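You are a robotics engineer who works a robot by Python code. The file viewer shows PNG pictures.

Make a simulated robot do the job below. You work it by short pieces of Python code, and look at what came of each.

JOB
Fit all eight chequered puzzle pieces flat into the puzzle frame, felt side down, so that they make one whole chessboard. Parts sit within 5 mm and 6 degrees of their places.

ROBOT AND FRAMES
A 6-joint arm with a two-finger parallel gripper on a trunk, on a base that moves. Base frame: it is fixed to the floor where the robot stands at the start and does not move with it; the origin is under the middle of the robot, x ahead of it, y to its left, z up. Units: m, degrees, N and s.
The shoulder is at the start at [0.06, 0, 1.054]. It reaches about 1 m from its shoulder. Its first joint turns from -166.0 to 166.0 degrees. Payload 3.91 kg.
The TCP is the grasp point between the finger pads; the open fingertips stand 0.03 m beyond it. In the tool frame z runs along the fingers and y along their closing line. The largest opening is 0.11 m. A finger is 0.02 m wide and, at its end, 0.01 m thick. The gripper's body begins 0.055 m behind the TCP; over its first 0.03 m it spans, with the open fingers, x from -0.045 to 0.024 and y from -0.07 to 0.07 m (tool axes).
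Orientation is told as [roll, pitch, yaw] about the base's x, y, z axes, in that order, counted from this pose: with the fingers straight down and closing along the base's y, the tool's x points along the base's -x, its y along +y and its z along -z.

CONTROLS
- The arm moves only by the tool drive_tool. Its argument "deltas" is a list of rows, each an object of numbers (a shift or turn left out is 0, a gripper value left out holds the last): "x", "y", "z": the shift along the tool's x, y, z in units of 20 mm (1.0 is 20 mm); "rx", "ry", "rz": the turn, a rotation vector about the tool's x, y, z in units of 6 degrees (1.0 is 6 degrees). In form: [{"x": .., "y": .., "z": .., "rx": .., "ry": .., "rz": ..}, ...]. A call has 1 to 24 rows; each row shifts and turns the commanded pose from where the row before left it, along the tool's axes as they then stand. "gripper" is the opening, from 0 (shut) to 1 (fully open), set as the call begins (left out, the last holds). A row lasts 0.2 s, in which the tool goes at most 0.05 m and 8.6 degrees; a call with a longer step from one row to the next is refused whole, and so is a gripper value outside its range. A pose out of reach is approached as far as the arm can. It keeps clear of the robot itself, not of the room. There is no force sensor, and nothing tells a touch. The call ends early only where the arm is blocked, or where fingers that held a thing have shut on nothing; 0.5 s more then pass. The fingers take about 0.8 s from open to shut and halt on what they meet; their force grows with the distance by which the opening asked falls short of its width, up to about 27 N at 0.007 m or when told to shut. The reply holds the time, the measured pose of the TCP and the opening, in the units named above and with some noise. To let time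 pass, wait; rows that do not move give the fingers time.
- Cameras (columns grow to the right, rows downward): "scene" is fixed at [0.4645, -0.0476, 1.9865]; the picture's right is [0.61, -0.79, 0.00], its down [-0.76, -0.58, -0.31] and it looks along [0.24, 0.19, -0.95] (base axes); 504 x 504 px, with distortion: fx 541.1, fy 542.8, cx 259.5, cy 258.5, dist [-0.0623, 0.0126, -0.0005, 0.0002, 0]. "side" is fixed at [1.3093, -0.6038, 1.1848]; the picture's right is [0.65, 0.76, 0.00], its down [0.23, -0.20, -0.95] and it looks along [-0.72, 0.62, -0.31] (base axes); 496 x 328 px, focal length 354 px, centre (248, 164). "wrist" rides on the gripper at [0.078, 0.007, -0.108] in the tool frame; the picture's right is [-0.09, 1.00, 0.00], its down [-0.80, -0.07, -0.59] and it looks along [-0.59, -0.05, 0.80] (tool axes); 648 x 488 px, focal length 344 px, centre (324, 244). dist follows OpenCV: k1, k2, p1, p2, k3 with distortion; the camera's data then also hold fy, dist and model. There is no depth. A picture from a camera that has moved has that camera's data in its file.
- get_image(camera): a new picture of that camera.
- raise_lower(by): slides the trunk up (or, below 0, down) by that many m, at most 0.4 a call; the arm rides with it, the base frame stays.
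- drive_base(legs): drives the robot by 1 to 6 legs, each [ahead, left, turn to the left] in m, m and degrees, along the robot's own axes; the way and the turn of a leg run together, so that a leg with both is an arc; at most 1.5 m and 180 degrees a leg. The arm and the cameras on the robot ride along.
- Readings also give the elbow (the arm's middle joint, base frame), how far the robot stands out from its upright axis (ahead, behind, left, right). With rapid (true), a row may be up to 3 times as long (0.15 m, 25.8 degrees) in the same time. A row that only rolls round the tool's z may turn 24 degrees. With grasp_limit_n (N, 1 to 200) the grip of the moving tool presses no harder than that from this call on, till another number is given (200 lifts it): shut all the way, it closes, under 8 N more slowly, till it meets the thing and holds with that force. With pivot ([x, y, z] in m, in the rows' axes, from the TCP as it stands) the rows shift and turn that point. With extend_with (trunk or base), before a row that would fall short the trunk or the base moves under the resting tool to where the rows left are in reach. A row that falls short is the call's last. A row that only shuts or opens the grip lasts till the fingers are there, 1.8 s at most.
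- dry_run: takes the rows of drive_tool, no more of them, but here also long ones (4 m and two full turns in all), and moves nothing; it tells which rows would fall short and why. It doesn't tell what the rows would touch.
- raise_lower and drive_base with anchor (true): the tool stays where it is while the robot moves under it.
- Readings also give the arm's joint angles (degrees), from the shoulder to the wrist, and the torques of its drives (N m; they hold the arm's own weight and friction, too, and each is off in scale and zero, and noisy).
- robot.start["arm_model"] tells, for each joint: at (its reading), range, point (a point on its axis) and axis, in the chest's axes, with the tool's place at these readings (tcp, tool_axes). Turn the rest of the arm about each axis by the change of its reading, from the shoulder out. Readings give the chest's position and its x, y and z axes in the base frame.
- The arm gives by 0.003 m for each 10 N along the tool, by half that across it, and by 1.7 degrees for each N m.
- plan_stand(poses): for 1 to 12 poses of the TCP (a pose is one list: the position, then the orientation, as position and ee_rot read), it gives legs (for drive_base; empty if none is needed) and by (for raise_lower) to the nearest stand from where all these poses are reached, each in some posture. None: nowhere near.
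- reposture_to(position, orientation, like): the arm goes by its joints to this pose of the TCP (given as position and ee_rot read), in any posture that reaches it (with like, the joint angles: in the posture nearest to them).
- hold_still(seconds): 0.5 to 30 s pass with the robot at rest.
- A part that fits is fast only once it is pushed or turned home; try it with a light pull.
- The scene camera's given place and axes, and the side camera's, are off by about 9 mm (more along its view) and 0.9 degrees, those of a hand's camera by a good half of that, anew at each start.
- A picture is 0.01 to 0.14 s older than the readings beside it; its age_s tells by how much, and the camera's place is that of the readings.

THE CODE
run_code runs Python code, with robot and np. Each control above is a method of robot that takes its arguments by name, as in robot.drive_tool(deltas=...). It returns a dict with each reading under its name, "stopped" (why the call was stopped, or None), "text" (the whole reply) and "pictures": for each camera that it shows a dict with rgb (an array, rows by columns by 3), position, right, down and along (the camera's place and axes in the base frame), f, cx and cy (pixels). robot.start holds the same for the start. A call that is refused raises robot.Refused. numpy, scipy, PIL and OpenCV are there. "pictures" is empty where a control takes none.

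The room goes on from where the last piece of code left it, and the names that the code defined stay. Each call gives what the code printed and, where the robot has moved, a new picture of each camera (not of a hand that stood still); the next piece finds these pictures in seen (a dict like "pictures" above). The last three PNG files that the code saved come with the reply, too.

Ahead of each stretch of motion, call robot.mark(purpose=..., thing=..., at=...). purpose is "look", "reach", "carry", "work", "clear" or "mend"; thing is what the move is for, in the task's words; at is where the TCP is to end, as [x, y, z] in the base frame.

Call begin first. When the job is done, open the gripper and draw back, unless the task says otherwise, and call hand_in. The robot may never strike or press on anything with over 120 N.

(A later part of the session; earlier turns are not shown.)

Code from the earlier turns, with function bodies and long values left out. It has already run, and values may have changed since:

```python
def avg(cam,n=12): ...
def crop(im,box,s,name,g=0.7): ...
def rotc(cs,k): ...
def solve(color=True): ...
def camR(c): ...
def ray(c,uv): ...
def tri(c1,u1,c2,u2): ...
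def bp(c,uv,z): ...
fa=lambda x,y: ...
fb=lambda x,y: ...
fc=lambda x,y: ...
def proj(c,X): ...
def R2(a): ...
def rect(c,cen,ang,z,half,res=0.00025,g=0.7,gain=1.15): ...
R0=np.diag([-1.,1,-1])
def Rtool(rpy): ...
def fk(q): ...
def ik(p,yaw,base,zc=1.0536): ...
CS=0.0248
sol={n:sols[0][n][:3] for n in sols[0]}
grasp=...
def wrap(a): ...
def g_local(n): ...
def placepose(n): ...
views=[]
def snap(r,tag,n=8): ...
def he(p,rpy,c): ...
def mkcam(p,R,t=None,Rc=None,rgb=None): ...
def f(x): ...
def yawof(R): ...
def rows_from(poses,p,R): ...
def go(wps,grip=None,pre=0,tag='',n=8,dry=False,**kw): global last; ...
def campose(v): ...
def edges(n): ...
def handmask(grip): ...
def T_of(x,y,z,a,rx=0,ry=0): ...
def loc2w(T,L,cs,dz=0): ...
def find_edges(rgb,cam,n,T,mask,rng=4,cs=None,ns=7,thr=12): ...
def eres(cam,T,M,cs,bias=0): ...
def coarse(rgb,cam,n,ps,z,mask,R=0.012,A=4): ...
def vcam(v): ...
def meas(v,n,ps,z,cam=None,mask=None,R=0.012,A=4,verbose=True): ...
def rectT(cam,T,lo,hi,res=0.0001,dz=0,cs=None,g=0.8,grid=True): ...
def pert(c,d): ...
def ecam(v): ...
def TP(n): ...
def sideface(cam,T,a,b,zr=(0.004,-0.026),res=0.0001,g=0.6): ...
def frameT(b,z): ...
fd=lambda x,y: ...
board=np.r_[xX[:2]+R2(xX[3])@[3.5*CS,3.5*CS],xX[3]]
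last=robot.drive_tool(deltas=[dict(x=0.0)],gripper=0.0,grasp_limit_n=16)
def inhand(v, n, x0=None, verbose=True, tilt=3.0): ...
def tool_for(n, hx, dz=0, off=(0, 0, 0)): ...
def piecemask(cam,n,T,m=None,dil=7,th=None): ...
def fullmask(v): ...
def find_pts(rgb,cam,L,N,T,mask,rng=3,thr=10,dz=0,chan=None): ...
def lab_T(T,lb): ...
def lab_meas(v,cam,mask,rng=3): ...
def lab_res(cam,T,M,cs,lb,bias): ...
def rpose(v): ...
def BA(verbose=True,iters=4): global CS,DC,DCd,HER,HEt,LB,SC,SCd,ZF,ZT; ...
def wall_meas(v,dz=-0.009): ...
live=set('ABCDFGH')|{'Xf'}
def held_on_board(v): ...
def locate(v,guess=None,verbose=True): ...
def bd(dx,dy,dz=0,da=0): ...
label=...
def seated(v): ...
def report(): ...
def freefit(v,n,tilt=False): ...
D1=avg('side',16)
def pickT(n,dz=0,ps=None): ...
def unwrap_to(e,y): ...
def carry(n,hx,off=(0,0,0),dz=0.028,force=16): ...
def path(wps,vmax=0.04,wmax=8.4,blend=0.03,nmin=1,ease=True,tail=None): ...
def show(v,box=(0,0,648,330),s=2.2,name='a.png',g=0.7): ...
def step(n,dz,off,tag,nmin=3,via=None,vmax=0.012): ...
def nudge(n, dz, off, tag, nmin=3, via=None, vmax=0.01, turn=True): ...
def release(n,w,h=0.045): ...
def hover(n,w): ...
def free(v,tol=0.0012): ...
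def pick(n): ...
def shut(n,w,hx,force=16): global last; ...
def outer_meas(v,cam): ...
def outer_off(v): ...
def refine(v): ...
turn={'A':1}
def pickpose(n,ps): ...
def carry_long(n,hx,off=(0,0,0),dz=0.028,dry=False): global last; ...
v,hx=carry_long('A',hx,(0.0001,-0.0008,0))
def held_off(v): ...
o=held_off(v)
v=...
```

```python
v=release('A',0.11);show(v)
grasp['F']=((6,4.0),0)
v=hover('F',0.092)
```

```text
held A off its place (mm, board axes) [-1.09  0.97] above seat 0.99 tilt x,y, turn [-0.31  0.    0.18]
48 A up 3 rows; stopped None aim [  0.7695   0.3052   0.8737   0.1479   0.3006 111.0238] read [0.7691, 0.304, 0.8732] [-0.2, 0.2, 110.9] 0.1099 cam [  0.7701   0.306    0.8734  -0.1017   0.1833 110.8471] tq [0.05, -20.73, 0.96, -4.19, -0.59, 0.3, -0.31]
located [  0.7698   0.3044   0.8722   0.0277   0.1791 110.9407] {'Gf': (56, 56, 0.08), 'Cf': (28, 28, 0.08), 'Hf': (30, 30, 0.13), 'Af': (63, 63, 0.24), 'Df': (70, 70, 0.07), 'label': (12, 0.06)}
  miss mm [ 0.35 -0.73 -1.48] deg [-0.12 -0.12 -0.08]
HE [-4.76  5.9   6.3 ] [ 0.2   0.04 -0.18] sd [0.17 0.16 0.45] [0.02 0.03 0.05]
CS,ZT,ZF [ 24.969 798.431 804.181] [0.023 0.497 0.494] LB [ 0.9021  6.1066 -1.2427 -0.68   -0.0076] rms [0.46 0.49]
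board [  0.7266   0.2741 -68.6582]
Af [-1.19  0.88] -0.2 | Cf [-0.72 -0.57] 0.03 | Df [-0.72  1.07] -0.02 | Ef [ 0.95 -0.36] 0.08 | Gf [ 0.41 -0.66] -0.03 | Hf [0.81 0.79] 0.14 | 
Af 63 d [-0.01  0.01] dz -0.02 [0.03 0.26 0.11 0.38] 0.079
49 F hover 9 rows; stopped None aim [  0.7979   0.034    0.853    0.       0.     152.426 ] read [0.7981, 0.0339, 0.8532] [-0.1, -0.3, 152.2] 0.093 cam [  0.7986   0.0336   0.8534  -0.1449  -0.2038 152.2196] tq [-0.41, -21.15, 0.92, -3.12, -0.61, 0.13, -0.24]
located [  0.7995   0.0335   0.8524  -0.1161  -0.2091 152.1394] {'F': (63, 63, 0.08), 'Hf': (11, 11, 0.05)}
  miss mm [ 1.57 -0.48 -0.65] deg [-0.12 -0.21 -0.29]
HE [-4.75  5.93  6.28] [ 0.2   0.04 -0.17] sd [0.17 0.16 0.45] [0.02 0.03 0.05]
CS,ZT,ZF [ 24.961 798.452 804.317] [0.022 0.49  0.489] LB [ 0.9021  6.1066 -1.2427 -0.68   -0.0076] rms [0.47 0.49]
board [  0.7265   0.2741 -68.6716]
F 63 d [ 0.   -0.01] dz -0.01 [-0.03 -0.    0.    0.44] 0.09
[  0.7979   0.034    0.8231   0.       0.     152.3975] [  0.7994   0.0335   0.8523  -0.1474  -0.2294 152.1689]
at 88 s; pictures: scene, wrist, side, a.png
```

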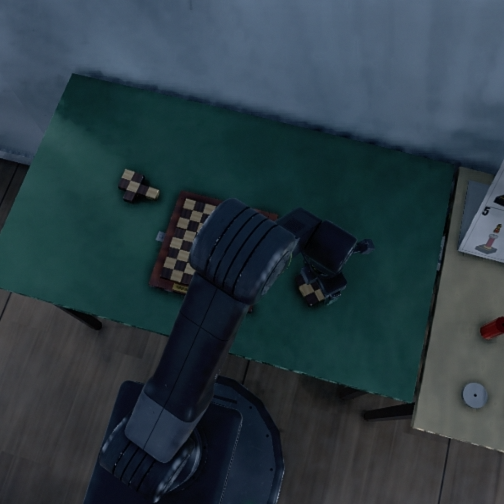

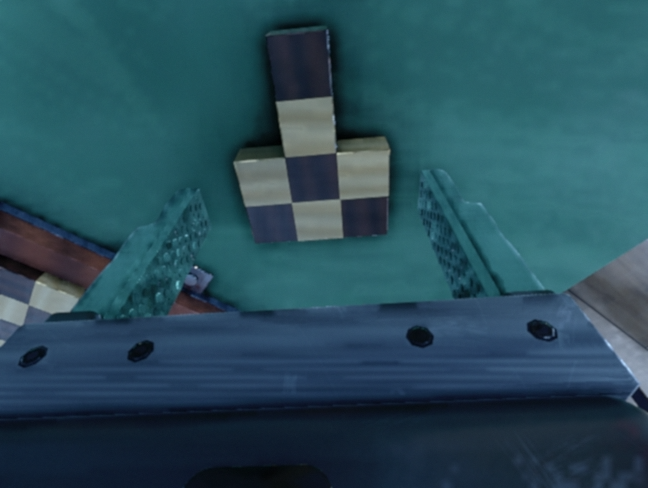

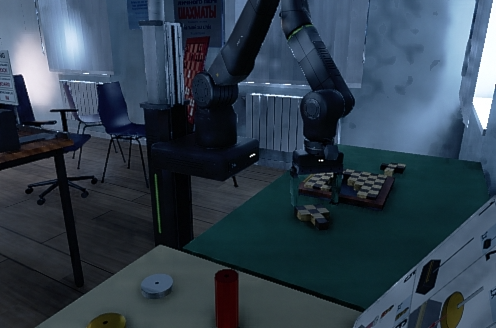

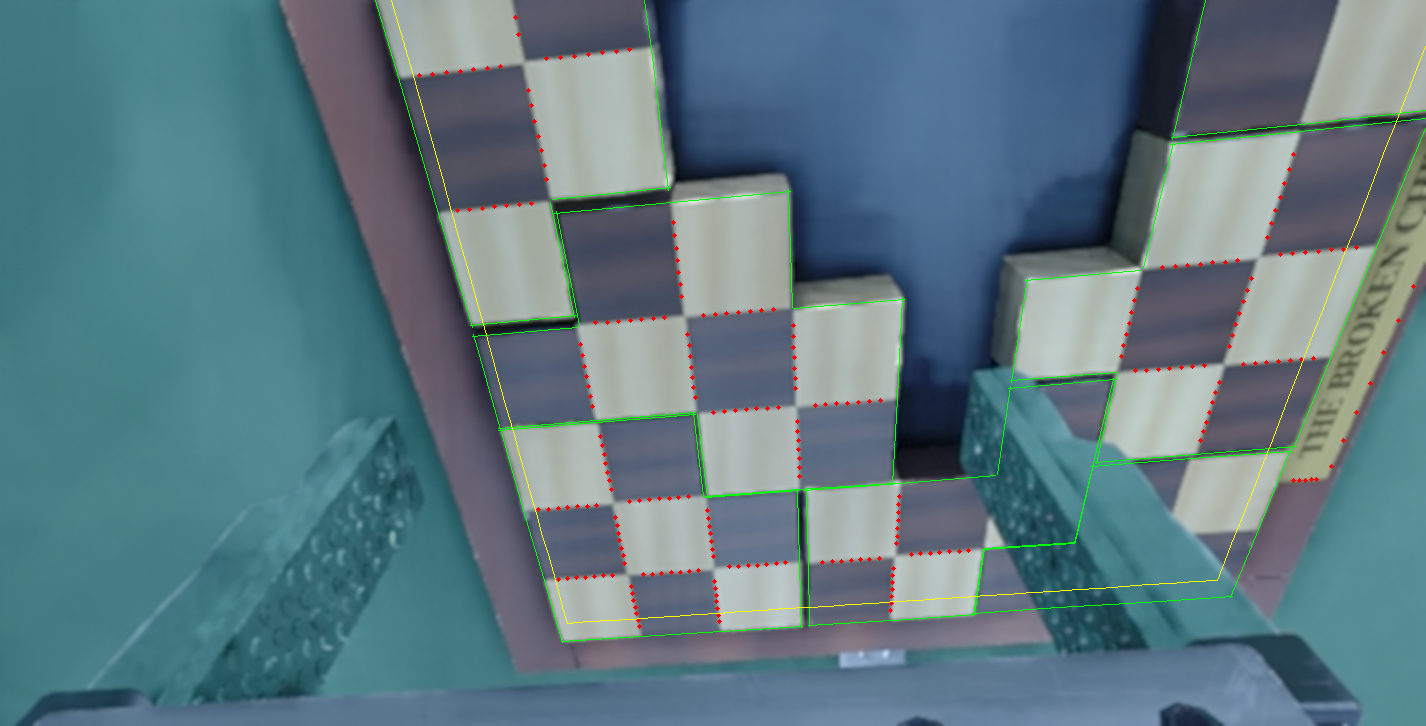

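```python
v,hx=pick('F');hx=shut('F',0.074,hx)
v,hx=carry('F',hx,(-0.0005,0.0002,0))
BA(False,3);report();held_on_board(v);show(v)
```

```text
50 F at 3 rows; stopped None aim [  0.7979   0.034    0.8221   0.       0.     152.3975] read [0.7973, 0.0341, 0.822] [0.1, 0.2, 152.6] 0.093 cam [  0.7975   0.0346   0.8227   0.0882   0.2113 152.6442] tq [-0.39, -20.87, 0.87, -2.61, -0.46, 0.13, -0.26]
located [  0.7976   0.0343   0.8229   0.0304   0.1852 152.6704] {'F': (63, 63, 0.07)}
  miss mm [-0.29  0.32  0.8 ] deg [0.03 0.19 0.27]
in hand F 99 grasp pt [ -0.37   0.13 -24.32] ang [179.75   0.03  -0.11] bias 0.42 rms 0.089
shut 0.0736 None
in hand F 99 grasp pt [ -0.74  -0.1  -23.07] ang [179.75   0.05   0.06] bias 0.42 rms 0.084
52 F over 19 rows; stopped None aim [ 0.7615  0.2213  0.8554  0.      0.     21.3284] read [0.7604, 0.2209, 0.8548] [0.1, 0.4, 21.7] 0.0736 cam [ 0.7598  0.2221  0.8555  0.0901  0.3893 21.7103] tq [-0.16, -20.31, 0.91, -3.47, -0.45, 0.18, -0.31]
in hand F 99 grasp pt [ -0.62  -0.12 -23.25] ang [179.72  -0.1   -0.01] bias 0.47 rms 0.08
located [ 0.7603  0.2222  0.8553  0.1358  0.3532 21.6976] {'Ef': (16, 16, 0.07), 'Gf': (7, 7, 0.34), 'Cf': (38, 38, 0.06), 'Hf': (19, 19, 0.1), 'Af': (25, 25, 0.06), 'Df': (53, 53, 0.08)}
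  miss mm [-1.21  0.9  -0.1 ] deg [0.14 0.35 0.37]
held F off its place (mm, board axes) [-1.71 -0.63] above seat 27.72 tilt x,y, turn [-0.34  0.04  0.09]
HE [-4.72  5.95  6.3 ] [ 0.21  0.03 -0.17] sd [0.17 0.15 0.45] [0.02 0.02 0.05]
CS,ZT,ZF [ 24.964 798.426 804.318] [0.022 0.486 0.485] LB [ 0.9012  6.1055 -1.2422 -0.6795 -0.0076] rms [0.46 0.49]
board [  0.7265   0.274  -68.6747]
Af [-1.2   0.82] -0.21 | Cf [-0.73 -0.61] 0.05 | Df [-0.74  1.01] -0.02 | Ef [ 0.92 -0.37] 0.06 | Gf [ 0.41 -0.65] -0.02 | Hf [0.8 0.7] 0.12 | 
held F off its place (mm, board axes) [-1.73 -0.66] above seat 27.7 tilt x,y, turn [-0.35  0.06  0.1 ]
at 95 s; pictures: scene, wrist, side, a.png
```

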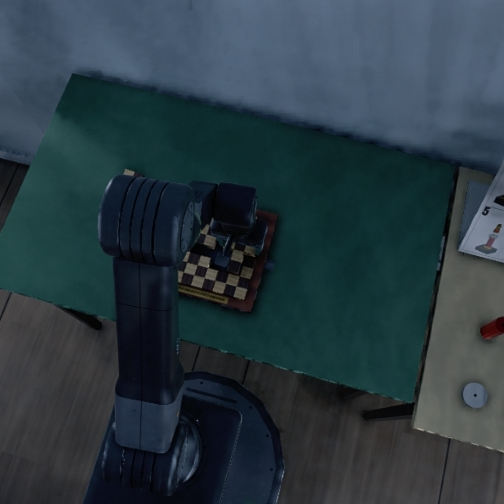

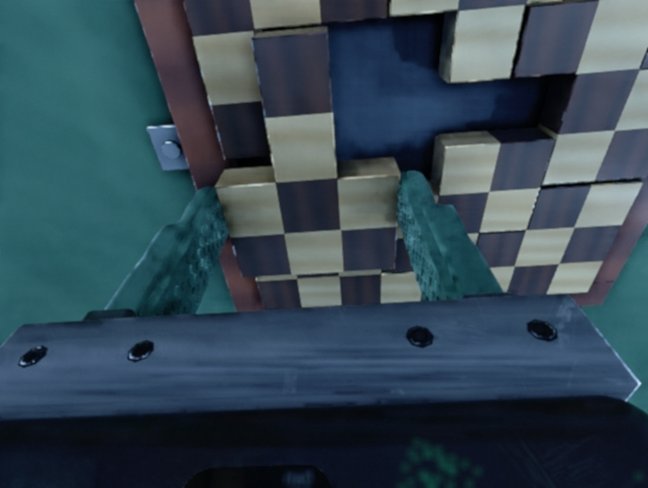

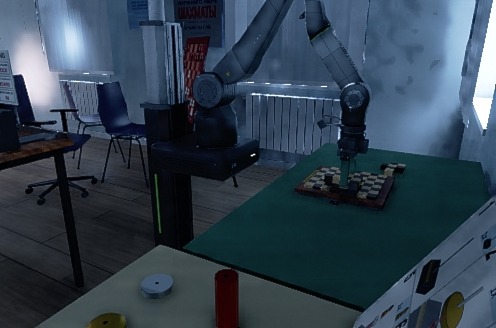

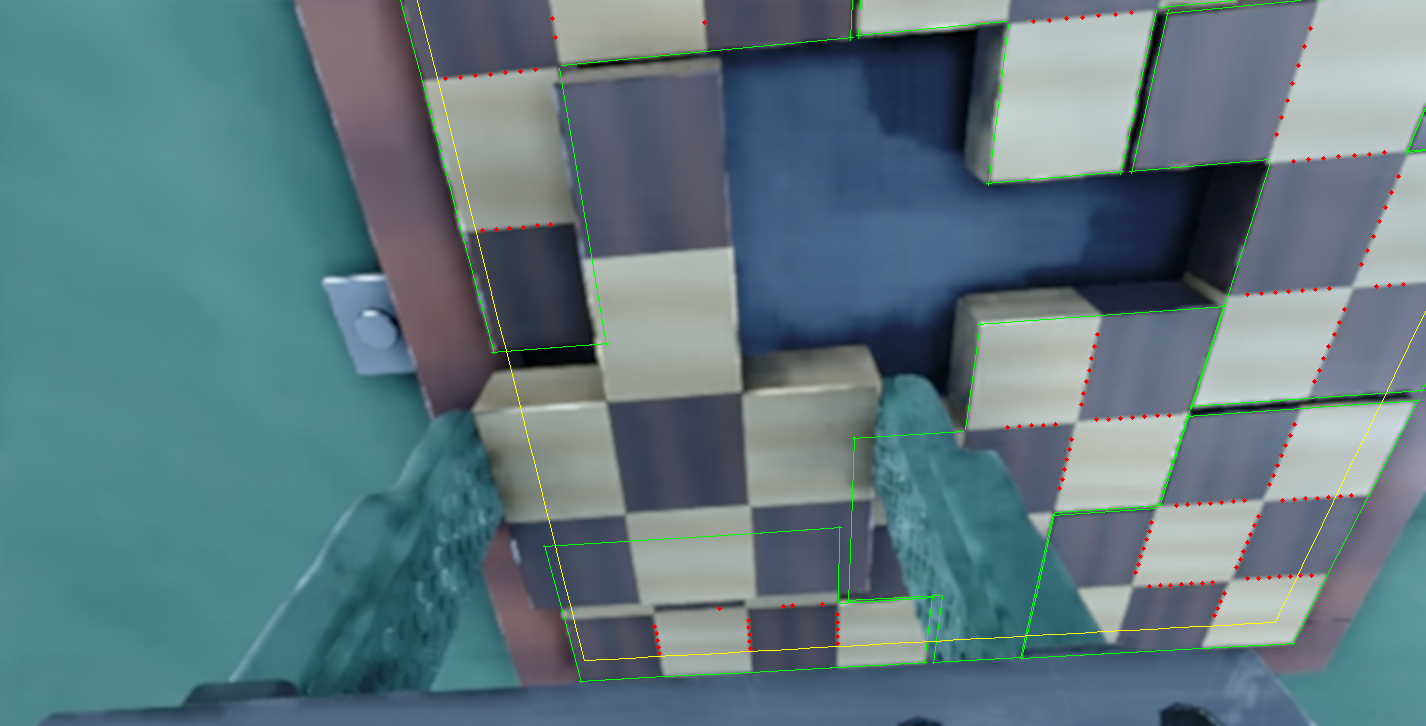

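```python
v=nudge('F',22,(-0.5,0.15,0.05),'line')
o=held_off(v);print(o)
if abs(o[0]+0.5)<0.7 and abs(o[1]-0.15)<0.6 and abs(o[2])<0.35:
    v=nudge('F',5,(-0.5,0.25,0.05),'in')
    if free(v): v=nudge('F',1.8,(1.3,0.8,0.05),'seat',via=1.2)
```

```text
53 F line 3 rows; stopped None aim [ 0.7615  0.2213  0.8496  0.1537  0.367  21.6509] read [0.7622, 0.2197, 0.85] [0.1, 0.5, 21.2] 0.0736 cam [ 0.7614  0.2206  0.8508  0.0595  0.4752 21.2643] tq [-0.24, -20.8, 0.98, -3.21, -0.62, 0.18, -0.25]
in hand F 99 grasp pt [ -0.63  -0.1  -23.24] ang [179.72  -0.1   -0.01] bias 0.47 rms 0.084
located [ 0.7615  0.2204  0.8506  0.1452  0.3988 21.4746] {'Ef': (16, 16, 0.08), 'Cf': (32, 32, 0.09), 'Hf': (31, 31, 0.07), 'Af': (26, 26, 0.07), 'Df': (55, 55, 0.07)}
  miss mm [-0.03 -0.92  1.06] deg [-0.01  0.03 -0.18]
held F off its place (mm, board axes) [ 0.33 -0.23] above seat 23.07 tilt x,y, turn [-0.39  0.04 -0.13]
[ 0.31834297 -0.36057222 -0.12868731]
at 96 s; pictures: scene, wrist, side
```

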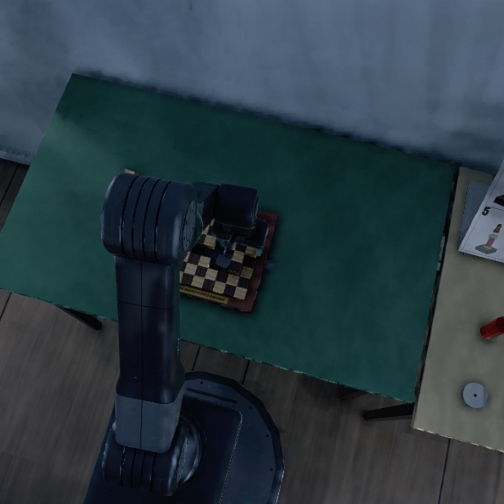

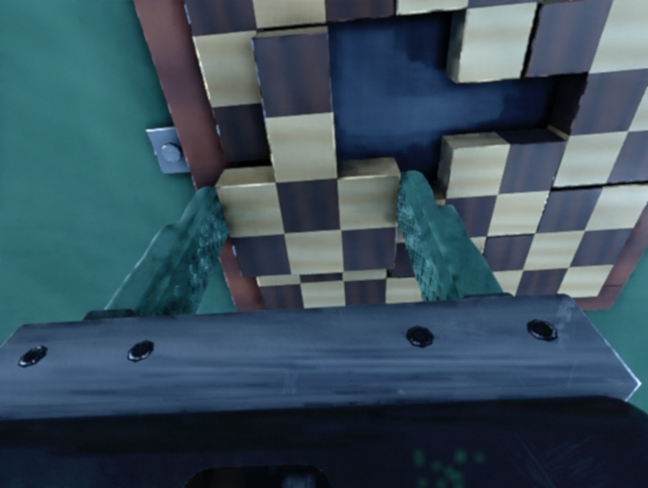

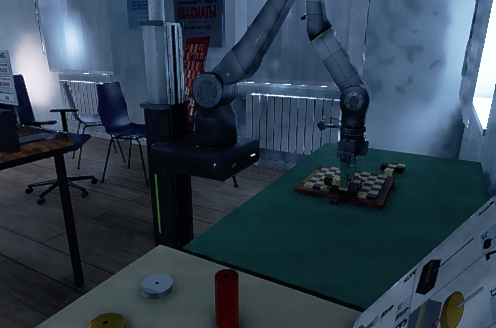

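```python
v=nudge('F',5,(-0.3,0.3,0.0),'in',via=14.5,nmin=4)
if free(v): v=nudge('F',1.8,(1.3,0.8,0.05),'seat',via=1.2)
```

```text
54 F in 4 rows; stopped None aim [ 0.7618  0.2212  0.8326  0.1452  0.3988 21.6033] read [0.7614, 0.2194, 0.8306] [0.1, 0.5, 21.2] 0.0736 cam [ 0.7615  0.2201  0.8325  0.0891  0.4395 21.2775] tq [-0.63, -20.86, 0.93, -2.83, -0.46, 0.16, -0.23]
in hand F 99 grasp pt [ -0.63  -0.1  -23.24] ang [179.72  -0.09   0.01] bias 0.47 rms 0.081
located [ 0.762   0.221   0.8316  0.1445  0.4315 21.2167] {'Ef': (17, 17, 0.05), 'Cf': (13, 13, 0.11), 'Hf': (10, 10, 0.06), 'Af': (26, 26, 0.05), 'Df': (35, 35, 0.06)}
  miss mm [ 0.25 -0.14 -0.99] deg [-0.    0.03 -0.39]
held F off its place (mm, board axes) [-0.08  0.47] above seat 4.01 tilt x,y, turn [-0.44  0.05 -0.39]
55 F seat 3 rows; stopped None aim [ 0.7628  0.2199  0.8294  0.1445  0.4315 21.655 ] read [0.7619, 0.2196, 0.8304] [0.3, 0.0, 21.7] 0.0736 cam [ 0.7615  0.2182  0.8291  0.3172  0.1164 21.7247] tq [-0.36, -21.04, 0.87, -2.85, -0.56, 0.17, -0.24]
in hand F 99 grasp pt [ -0.63  -0.1  -23.25] ang [179.73  -0.09  -0.  ] bias 0.47 rms 0.084
located [ 0.7623  0.2198  0.8293  0.2994 -0.0008 21.6794] {'Ef': (17, 17, 0.04), 'Cf': (7, 7, 0.1), 'Hf': (10, 10, 0.08), 'Af': (27, 27, 0.05), 'Df': (33, 33, 0.06)}
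  miss mm [-0.54 -0.05 -0.01] deg [ 0.15 -0.43  0.02]
held F off its place (mm, board axes) [1.1  0.46] above seat 1.78 tilt x,y, turn [0.   0.21 0.08]
at 97 s; pictures: scene, wrist, side
```

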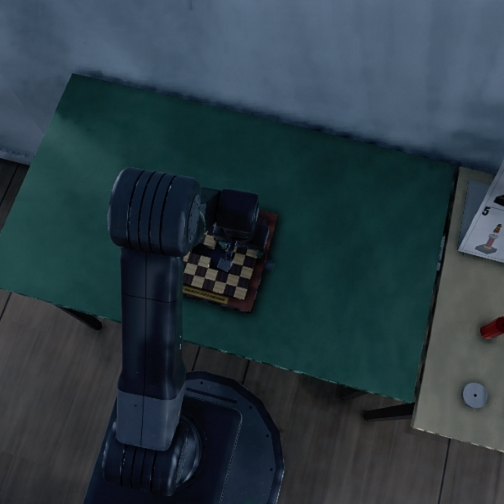

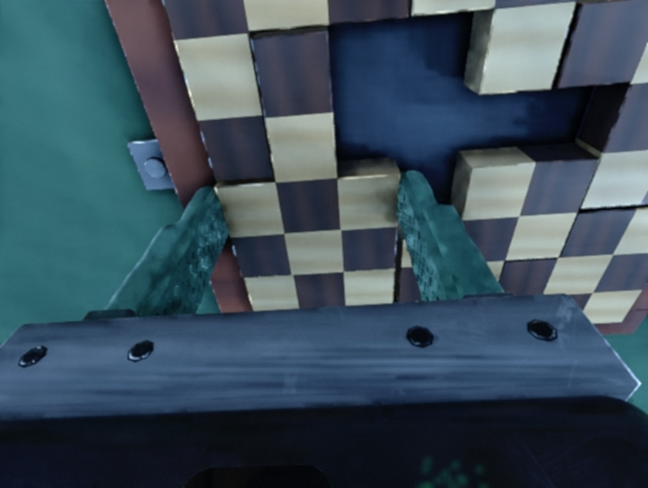

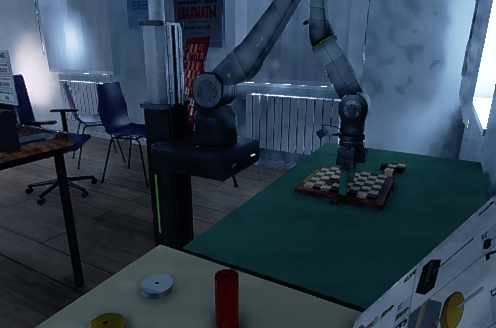

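```python
v=release('F',0.084);show(v)
DEP=0.0042
v=hover('B',0.092)
```

```text
held F off its place (mm, board axes) [1.1  0.46] above seat 1.78 tilt x,y, turn [0.   0.21 0.08]
56 F up 3 rows; stopped None aim [ 0.7628  0.2199  0.8744  0.1445  0.4315 21.655 ] read [0.7628, 0.2202, 0.8737] [0.2, 0.0, 21.7] 0.0837 cam [ 0.7619  0.2199  0.8748  0.11    0.1427 21.7678] tq [0.09, -19.34, 0.9, -3.63, -0.5, 0.32, -0.32]
located [ 0.7618  0.2196  0.8743  0.2904  0.1855 21.7904] {'Ef': (16, 16, 0.55), 'Ff': (63, 63, 0.22), 'Cf': (42, 42, 0.08), 'Hf': (56, 56, 0.19), 'Af': (26, 26, 0.13), 'Df': (54, 54, 0.07)}
  miss mm [-1.01 -0.26 -0.07] deg [ 0.15 -0.25  0.14]
HE [-4.68  5.96  6.32] [ 0.2   0.01 -0.17] sd [0.16 0.15 0.45] [0.02 0.02 0.05]
CS,ZT,ZF [ 24.968 798.441 804.318] [0.022 0.483 0.481] LB [ 0.9011  6.1042 -1.2417 -0.6792 -0.0076] rms [0.46 0.5 ]
board [  0.7265   0.274  -68.6732]
Af [-1.21  0.81] -0.21 | Cf [-0.73 -0.6 ] 0.07 | Df [-0.75  0.99] -0.01 | Ef [ 0.89 -0.37] 0.07 | Ff [0.79 0.13] 0.06 | Gf [ 0.41 -0.65] -0.03 | Hf [0.82 0.68] 0.11 | 
Ff 63 d [0.02 0.1 ] dz -0.28 [ 0.03  0.1  -0.03  0.46] 0.075
57 B hover 13 rows; stopped None aim [  0.7332   0.5295   0.8542   0.       0.     107.6133] read [0.733, 0.5299, 0.8534] [0.0, 0.4, 107.7] 0.0915 cam [  0.7334   0.5319   0.8519  -0.0375   0.5134 107.6969] tq [0.15, -26.4, 0.91, -5.26, -0.75, 0.22, -0.34]
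located [  0.7329   0.5301   0.8531   0.0039   0.4346 107.8348] {'B': (49, 49, 0.06)}
  miss mm [-0.23  0.64 -1.18] deg [0.   0.43 0.22]
HE [-4.67  5.97  6.3 ] [ 0.2   0.01 -0.17] sd [0.16 0.15 0.45] [0.02 0.02 0.05]
CS,ZT,ZF [ 24.971 798.421 804.304] [0.022 0.482 0.481] LB [ 0.9011  6.1042 -1.2417 -0.6792 -0.0076] rms [0.46 0.49]
board [  0.7265   0.274  -68.6752]
B 49 d [-0.   -0.01] dz 0.0 [-0.03 -0.   -0.    0.39] 0.079
[  0.7332   0.5295   0.8242   0.       0.     107.5468] [  0.733    0.5302   0.853    0.0106   0.4341 107.7812]
at 102 s; pictures: scene, wrist, side, a.png
```

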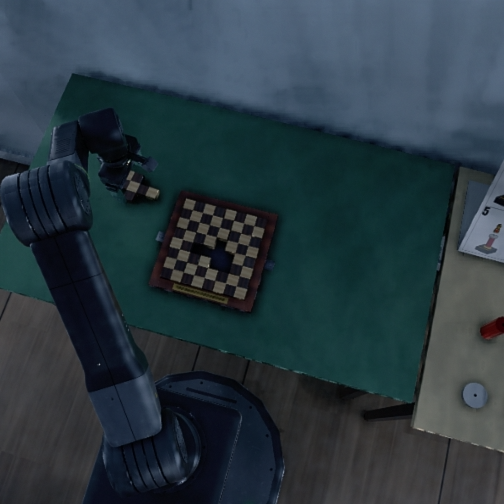

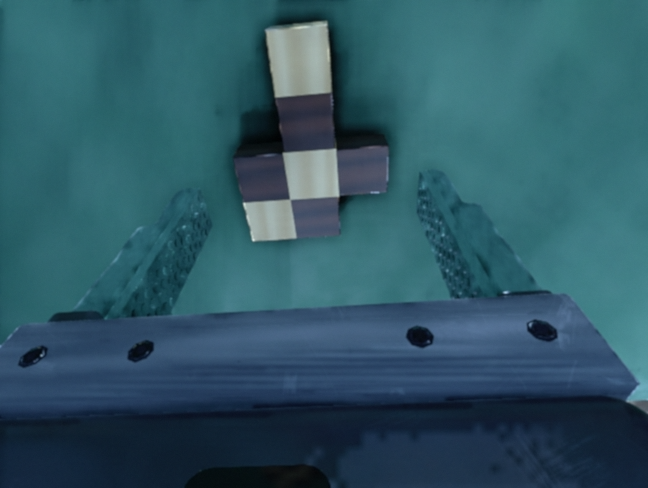

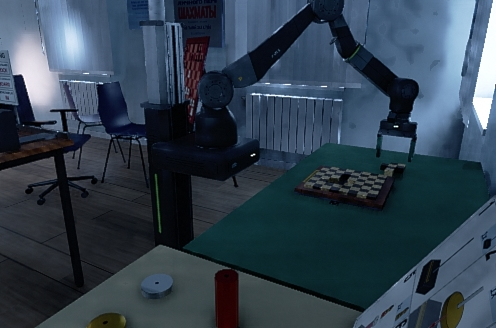

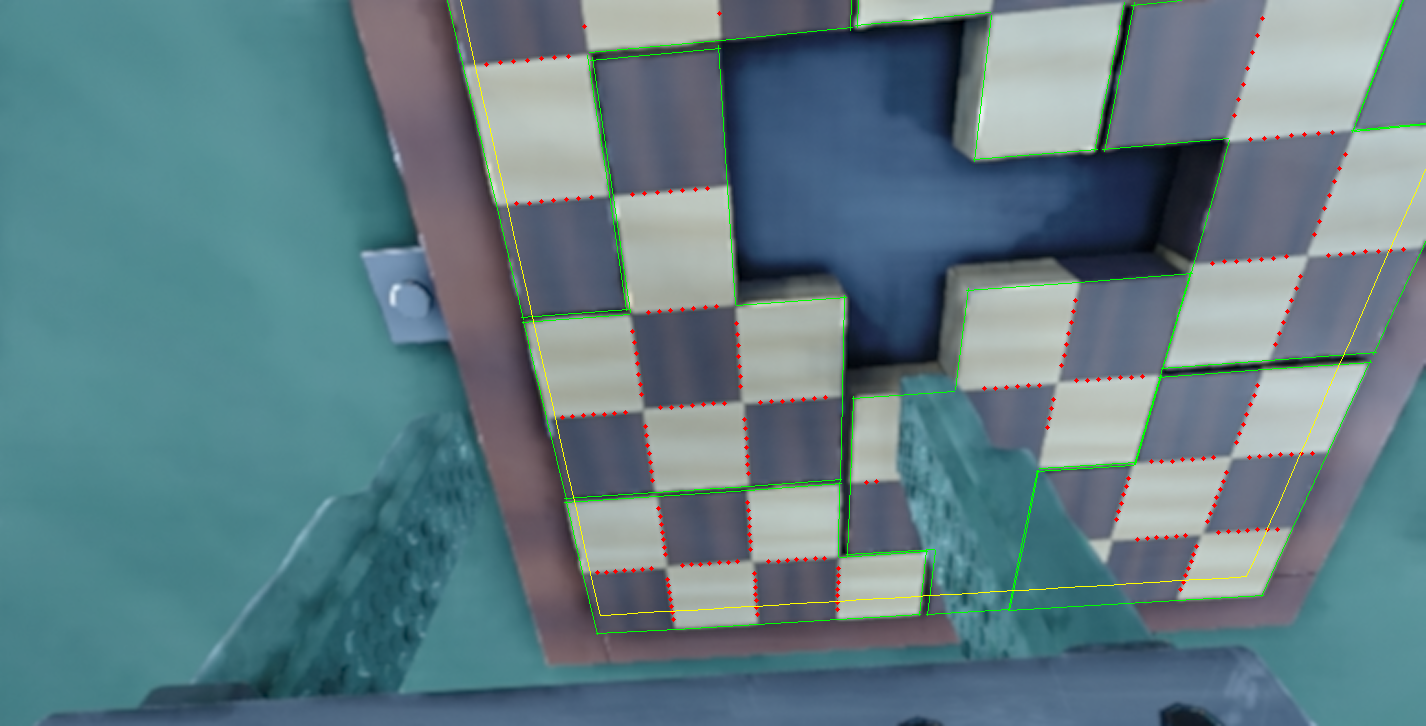

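```python
v,hx=pick('B');hx=shut('B',0.074,hx)
v,hx=carry_long('B',hx,(0.0006,-0.0001,0))
BA(False,3);report();held_on_board(v);show(v)
```

```text
58 B at 3 rows; stopped None aim [  0.7332   0.5295   0.8232   0.       0.     107.5468] read [0.7347, 0.5294, 0.8225] [0.3, 0.0, 107.7] 0.0915 cam [  0.7341   0.5294   0.822    0.3135   0.1555 107.6248] tq [-0.2, -27.23, 0.95, -4.89, -0.73, 0.15, -0.3]
located [  0.734    0.5287   0.8233   0.3399   0.0376 107.7701] {'B': (49, 49, 0.05)}
  miss mm [ 0.87 -0.78  0.09] deg [0.34 0.04 0.22]
in hand B 77 grasp pt [  0.96   0.47 -24.79] ang [179.69  -0.6    0.19] bias 0.38 rms 0.08
shut 0.0736 None
in hand B 77 grasp pt [  1.14   0.03 -25.56] ang [179.92  -0.58   0.65] bias 0.38 rms 0.082
every row is in reach
None [0.7171, 0.2595, 0.8558] [0.2, 0.2, -68.7] 0.0736 [-0.49, -19.14, 0.9, -3.07, -0.53, 0.22, -0.27]
in hand B 77 grasp pt [  1.18   0.03 -25.69] ang [179.92  -0.6    0.44] bias 0.43 rms 0.079
located [  0.7179   0.259    0.8557   0.1554   0.4058 -68.6809] {'Ef': (19, 19, 0.23), 'Gf': (52, 52, 0.06), 'Ff': (31, 31, 0.1), 'Cf': (11, 11, 0.09), 'Hf': (22, 22, 0.09), 'Af': (63, 63, 0.08), 'Df': (16, 16, 0.07), 'label': (20, 0.07)}
  miss mm [-1.22  0.71 -2.21] deg [ 0.16  0.41 -0.01]
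held B off its place (mm, board axes) [-0.64 -0.88] above seat 25.65 tilt x,y, turn [-0.45  0.84 -0.09]
HE [-4.68  6.    6.3 ] [ 0.2   0.01 -0.17] sd [0.16 0.14 0.44] [0.02 0.02 0.05]
CS,ZT,ZF [ 24.979 798.344 804.248] [0.021 0.479 0.478] LB [ 0.9022  6.102  -1.2409 -0.6787 -0.0076] rms [0.46 0.49]
board [  0.7265   0.274  -68.6798]
Af [-1.27  0.83] -0.19 | Cf [-0.74 -0.61] 0.08 | Df [-0.78  1.  ] 0.01 | Ef [ 0.84 -0.38] 0.06 | Ff [0.75 0.13] 0.05 | Gf [ 0.4  -0.65] -0.02 | Hf [0.77 0.72] 0.13 | 
held B off its place (mm, board axes) [-0.7  -0.89] above seat 25.7 tilt x,y, turn [-0.44  0.85 -0.07]
at 111 s; pictures: scene, wrist, side, a.png
```

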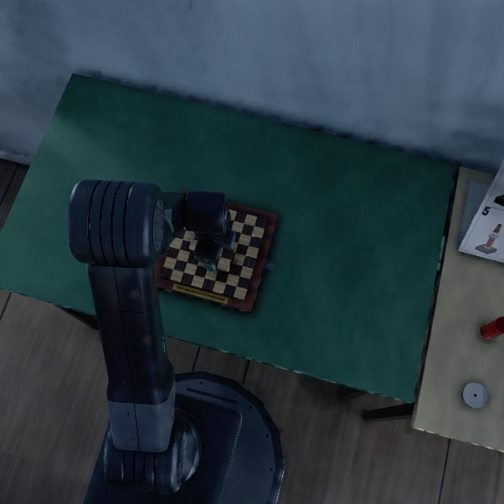

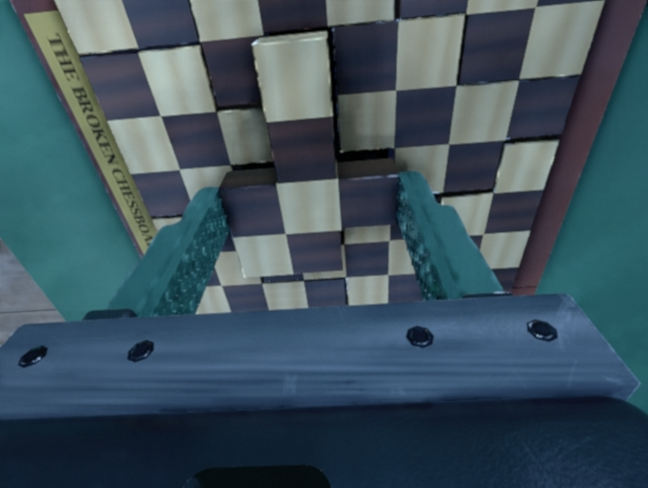

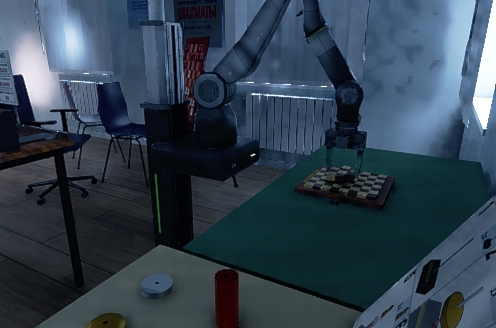

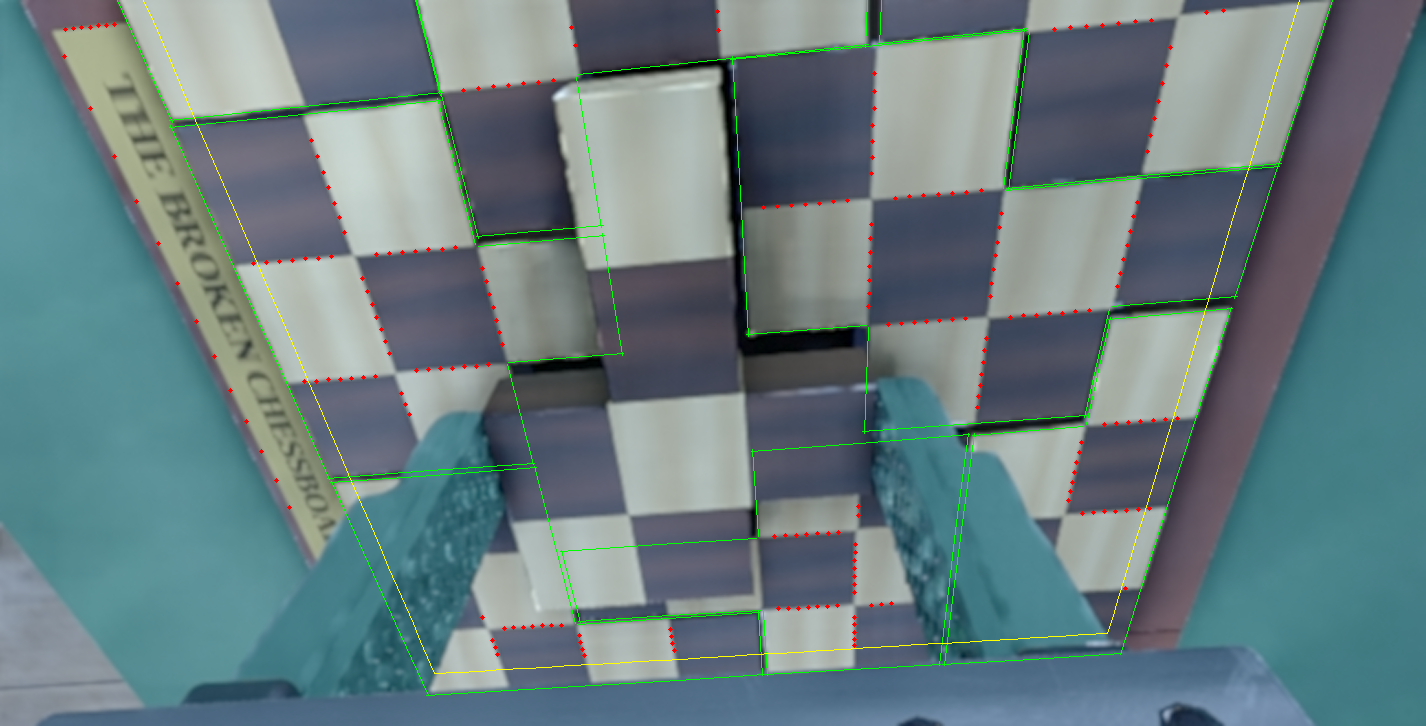

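```python
v=step('B',22,(0.5,-0.1,0),'line');print(held_off(v))
```

```text
61 B line 3 rows; stopped None aim [  0.7187   0.2586   0.852    0.6034  -0.4437 -68.6029] read [0.7176, 0.2583, 0.8524] [0.9, -0.3, -68.7] 0.0736 cam [  0.7172   0.259    0.8522   0.8174  -0.2281 -68.5887] tq [-0.63, -19.58, 0.79, -2.48, -0.55, 0.14, -0.24]
in hand B 77 grasp pt [  1.2    0.07 -25.69] ang [179.94  -0.59   0.48] bias 0.43 rms 0.082
located [  0.7185   0.2591   0.8524   0.6065  -0.16   -68.7021] {'Ef': (18, 18, 0.16), 'Gf': (53, 53, 0.05), 'Ff': (30, 30, 0.09), 'Cf': (10, 10, 0.07), 'Hf': (22, 22, 0.1), 'Af': (63, 63, 0.06), 'Df': (14, 14, 0.05), 'label': (20, 0.05)}
  miss mm [-0.26  0.57  0.39] deg [ 0.    0.28 -0.1 ]
held B off its place (mm, board axes) [-0.26 -0.13] above seat 22.43 tilt x,y, turn [ 0.01  0.32 -0.08]
[-0.36603803 -0.12634178 -0.08042792]
at 111 s; pictures: scene, wrist, side
```

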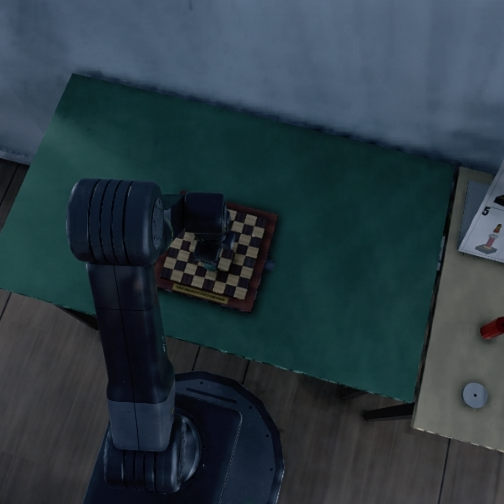

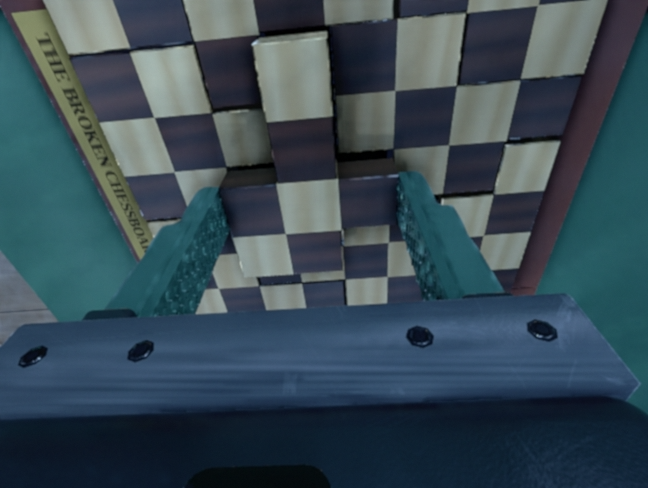

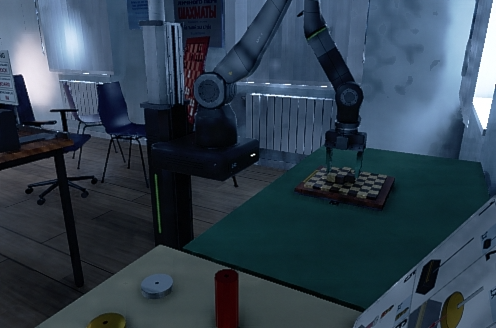

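```python
v=nudge('B',21,(0.55,-0.1,0),'line2',nmin=2,turn=False)
o=held_off(v);print(o)
if abs(o[0]-0.55)<0.5 and abs(o[1]+0.1)<0.55 and abs(o[2])<0.3:
    v=nudge('B',16,(0.6,-0.1,0),'enter',nmin=2,turn=False)
    if free(v): v=nudge('B',7,(0.6,-0.1,0),'in',turn=False)
```

```text
62 B line2 2 rows; stopped None aim [  0.7188   0.2584   0.8509   0.6065  -0.16   -68.7021] read [0.7188, 0.2574, 0.8501] [0.9, -0.4, -68.7] 0.0736 cam [  0.7183   0.2592   0.8523   0.7353  -0.313  -68.5853] tq [-0.39, -19.09, 0.93, -2.47, -0.47, 0.13, -0.28]
in hand B 77 grasp pt [  1.22   0.06 -25.73] ang [179.92  -0.63   0.44] bias 0.43 rms 0.081
located [  0.718    0.2589   0.8516   0.8033  -0.2321 -68.6438] {'Ef': (16, 16, 0.16), 'Gf': (53, 53, 0.06), 'Ff': (30, 30, 0.08), 'Cf': (10, 10, 0.06), 'Hf': (22, 22, 0.09), 'Af': (63, 63, 0.08), 'Df': (14, 14, 0.05), 'label': (21, 0.06)}
  miss mm [-0.8   0.53  0.68] deg [ 0.2  -0.07  0.06]
held B off its place (mm, board axes) [-0.18 -0.57] above seat 21.65 tilt x,y, turn [ 0.17  0.21 -0.04]
[-0.25228307 -0.50971034 -0.04245842]
at 112 s; pictures: scene, wrist, side
```

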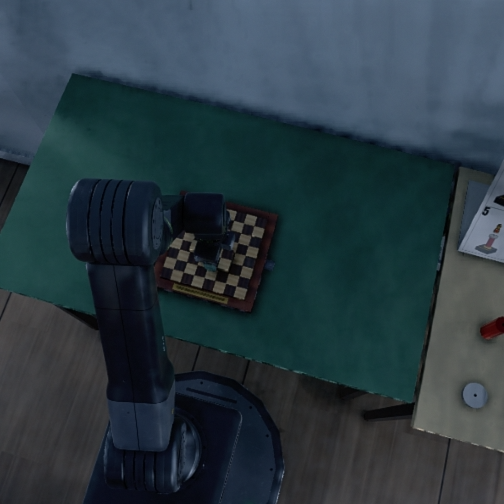

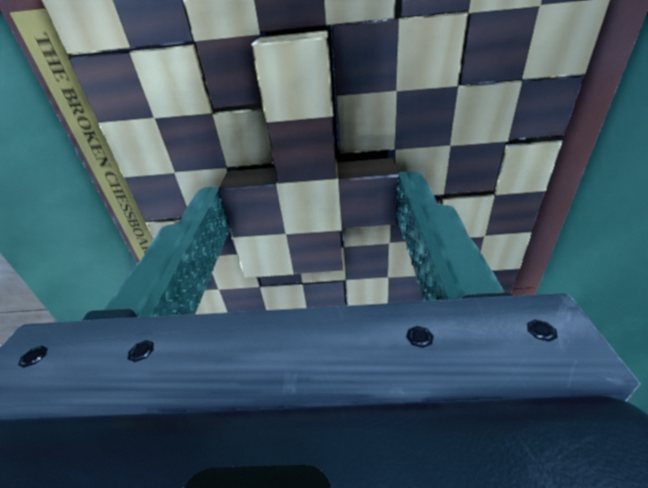

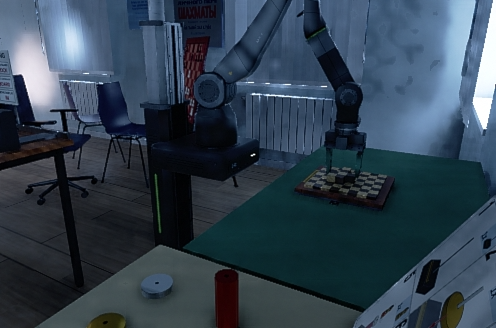

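```python
v=nudge('B',21,(0.55,-0.3,0),'line3',nmin=2,turn=False)
o=held_off(v);print(o)
if abs(o[0]-0.55)<0.55 and abs(o[1]+0.1)<0.6 and abs(o[2])<0.3:
    v=nudge('B',16,(0.6,-0.15,0),'enter',nmin=2,turn=False)
    if free(v): v=nudge('B',7,(0.6,-0.1,0),'in',turn=False)
```

```text
63 B line3 2 rows; stopped None aim [  0.7185   0.2583   0.851    0.8033  -0.2321 -68.6438] read [0.7183, 0.2567, 0.8494] [0.9, -0.4, -68.7] 0.0736 cam [  0.7181   0.257    0.8505   0.7877  -0.3159 -68.6639] tq [-0.32, -19.49, 0.92, -2.68, -0.52, 0.18, -0.24]
in hand B 77 grasp pt [  1.21   0.06 -25.72] ang [179.93  -0.62   0.44] bias 0.43 rms 0.08
located [  0.7182   0.2578   0.8501   0.7524  -0.2265 -68.654 ] {'Ef': (16, 16, 0.15), 'Gf': (53, 53, 0.05), 'Ff': (31, 31, 0.07), 'Cf': (10, 10, 0.09), 'Hf': (22, 22, 0.09), 'Af': (63, 63, 0.09), 'Df': (12, 12, 0.02), 'label': (20, 0.03)}
  miss mm [-0.28 -0.5  -0.86] deg [-0.05  0.01 -0.01]
held B off its place (mm, board axes) [ 0.91 -0.77] above seat 20.15 tilt x,y, turn [ 0.13  0.22 -0.04]
[ 0.83775    -0.72406772 -0.04306504]
at 112 s; pictures: scene, wrist, side
```

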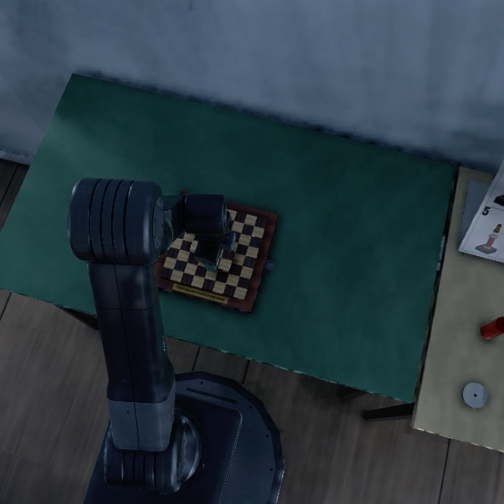

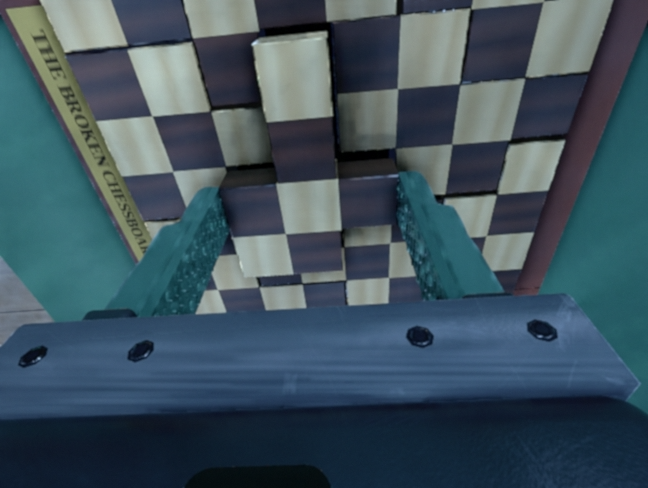

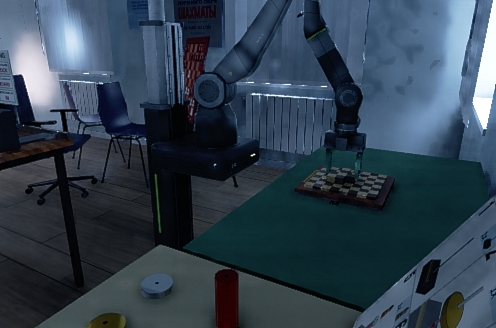

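```python
v=nudge('B',17,(0.8,-0.2,0),'enter',nmin=2,turn=False)
if free(v): v=nudge('B',7,(0.65,-0.15,0),'in',turn=False)
```

```text
64 B enter 2 rows; stopped None aim [  0.7187   0.2581   0.847    0.7524  -0.2265 -68.654 ] read [0.7198, 0.258, 0.8464] [0.9, -0.4, -68.7] 0.0736 cam [  0.7186   0.2578   0.8477   0.8571  -0.2447 -68.6605] tq [-0.31, -19.45, 0.81, -2.43, -0.49, 0.14, -0.27]
in hand B 77 grasp pt [  1.21   0.06 -25.72] ang [179.92  -0.6    0.45] bias 0.43 rms 0.082
located [  0.719    0.2585   0.8475   0.8     -0.2324 -68.6446] {'Ef': (12, 12, 0.15), 'Gf': (53, 53, 0.06), 'Ff': (34, 34, 0.08), 'Cf': (10, 10, 0.08), 'Hf': (22, 22, 0.08), 'Af': (63, 63, 0.07), 'Df': (14, 14, 0.05), 'label': (19, 0.05)}
  miss mm [0.28 0.32 0.52] deg [ 0.05 -0.01  0.01]
held B off its place (mm, board axes) [0.61 0.19] above seat 17.52 tilt x,y, turn [ 0.2   0.22 -0.03]
65 B in 3 rows; stopped None aim [  0.7187   0.2583   0.837    0.8     -0.2324 -68.6446] read [0.7192, 0.2577, 0.8359] [0.7, -0.4, -68.7] 0.0736 cam [  0.7187   0.2573   0.8359   0.7372  -0.1927 -68.7307] tq [-0.89, -20.04, 0.79, -1.71, -0.36, 0.19, -0.25]
in hand B 77 grasp pt [  1.21   0.06 -25.72] ang [179.92  -0.62   0.45] bias 0.43 rms 0.084
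located [  0.7193   0.2575   0.8369   0.74    -0.2291 -68.6468] {'Gf': (53, 53, 0.06), 'Ff': (39, 39, 0.08), 'Cf': (10, 10, 0.08), 'Hf': (22, 22, 0.07), 'Af': (62, 62, 0.07), 'Df': (11, 11, 0.06), 'label': (12, 0.05)}
  miss mm [ 0.66 -0.76 -0.02] deg [-0.06  0.   -0.  ]
held B off its place (mm, board axes) [1.59 0.16] above seat 6.98 tilt x,y, turn [ 0.12  0.22 -0.04]
at 114 s; pictures: scene, wrist, side
```

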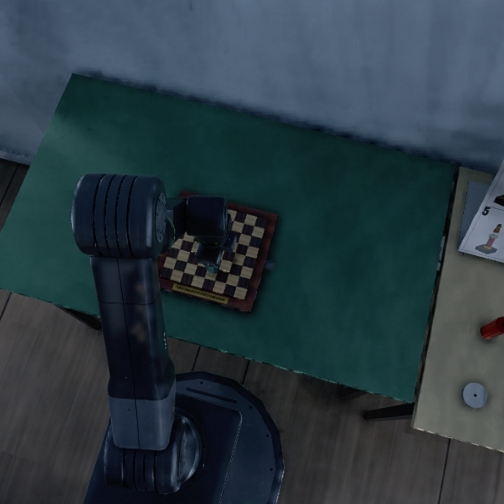

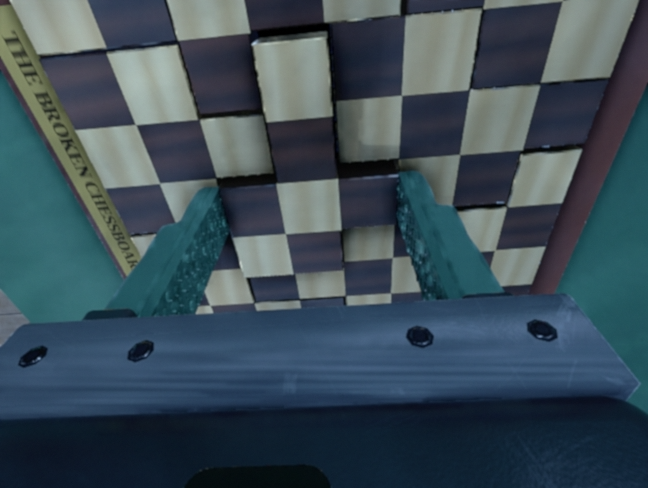

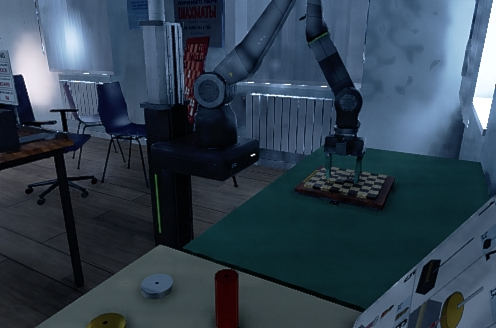

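```python
v=release('B',0.084)
for n in sorted(v['M']): freefit(v,n,True)
show(v);crop(v['cam']['rgb'],(0,0,648,320),2.2,'b.png')
D1=avg('side',16);crop(D1['rgb'],(285,150,405,220),12,'c.png')
```

```text
held B off its place (mm, board axes) [1.59 0.16] above seat 6.98 tilt x,y, turn [ 0.12  0.22 -0.04]
66 B up 3 rows; stopped None aim [  0.7187   0.2583   0.882    0.8     -0.2324 -68.6446] read [0.7191, 0.2585, 0.8821] [0.7, -0.4, -68.6] 0.0838 cam [  0.7189   0.2577   0.8827   0.7698  -0.2333 -68.6978] tq [0.04, -18.95, 0.88, -3.5, -0.54, 0.23, -0.34]
located [  0.7189   0.2587   0.8818   0.782   -0.1968 -68.6605] {'Ef': (40, 40, 0.05), 'Gf': (55, 55, 0.08), 'Ff': (59, 59, 0.06), 'Cf': (10, 10, 0.18), 'Bf': (49, 28, 0.49), 'Hf': (16, 16, 0.1), 'Af': (63, 63, 0.07), 'Df': (10, 10, 0.09), 'label': (20, 0.06)}
  miss mm [ 0.26  0.43 -0.13] deg [-0.02  0.04 -0.02]
HE [-4.66  6.02  6.2 ] [ 0.21  0.03 -0.17] sd [0.15 0.14 0.44] [0.02 0.02 0.05]
CS,ZT,ZF [ 24.977 798.398 804.314] [0.021 0.472 0.47 ] LB [ 0.9026  6.0996 -1.2398 -0.678  -0.0076] rms [0.46 0.5 ]
board [  0.7265   0.2739 -68.6804]
Af [-1.32  0.84] -0.18 | Bf [1.5  0.22] -0.04 | Cf [-0.75 -0.61] 0.1 | Df [-0.81  1.  ] 0.02 | Ef [ 0.78 -0.38] 0.06 | Ff [0.72 0.15] 0.06 | Gf [ 0.38 -0.65] -0.01 | Hf [0.71 0.79] 0.15 | 
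Traceback (most recent call last):
  File "code56", line 2, in <module>
    v=release('B',0.084)
  File "code31", line 7, in release
    locate(v);BA(False,3);report();freefit(v,n+'f',True);return v
                                   ~~~~~~~^^^^^^^^^^^^^^
  File "code23", line 3, in freefit
    cam=ecam(v);T=TP(n);x=np.r_[T[0],pose[n][2],0,0,.4];M=v['M'][n]
                                                          ~~~~~~^^^
KeyError: 'Bf'
at 115 s; pictures: scene, wrist, side
```

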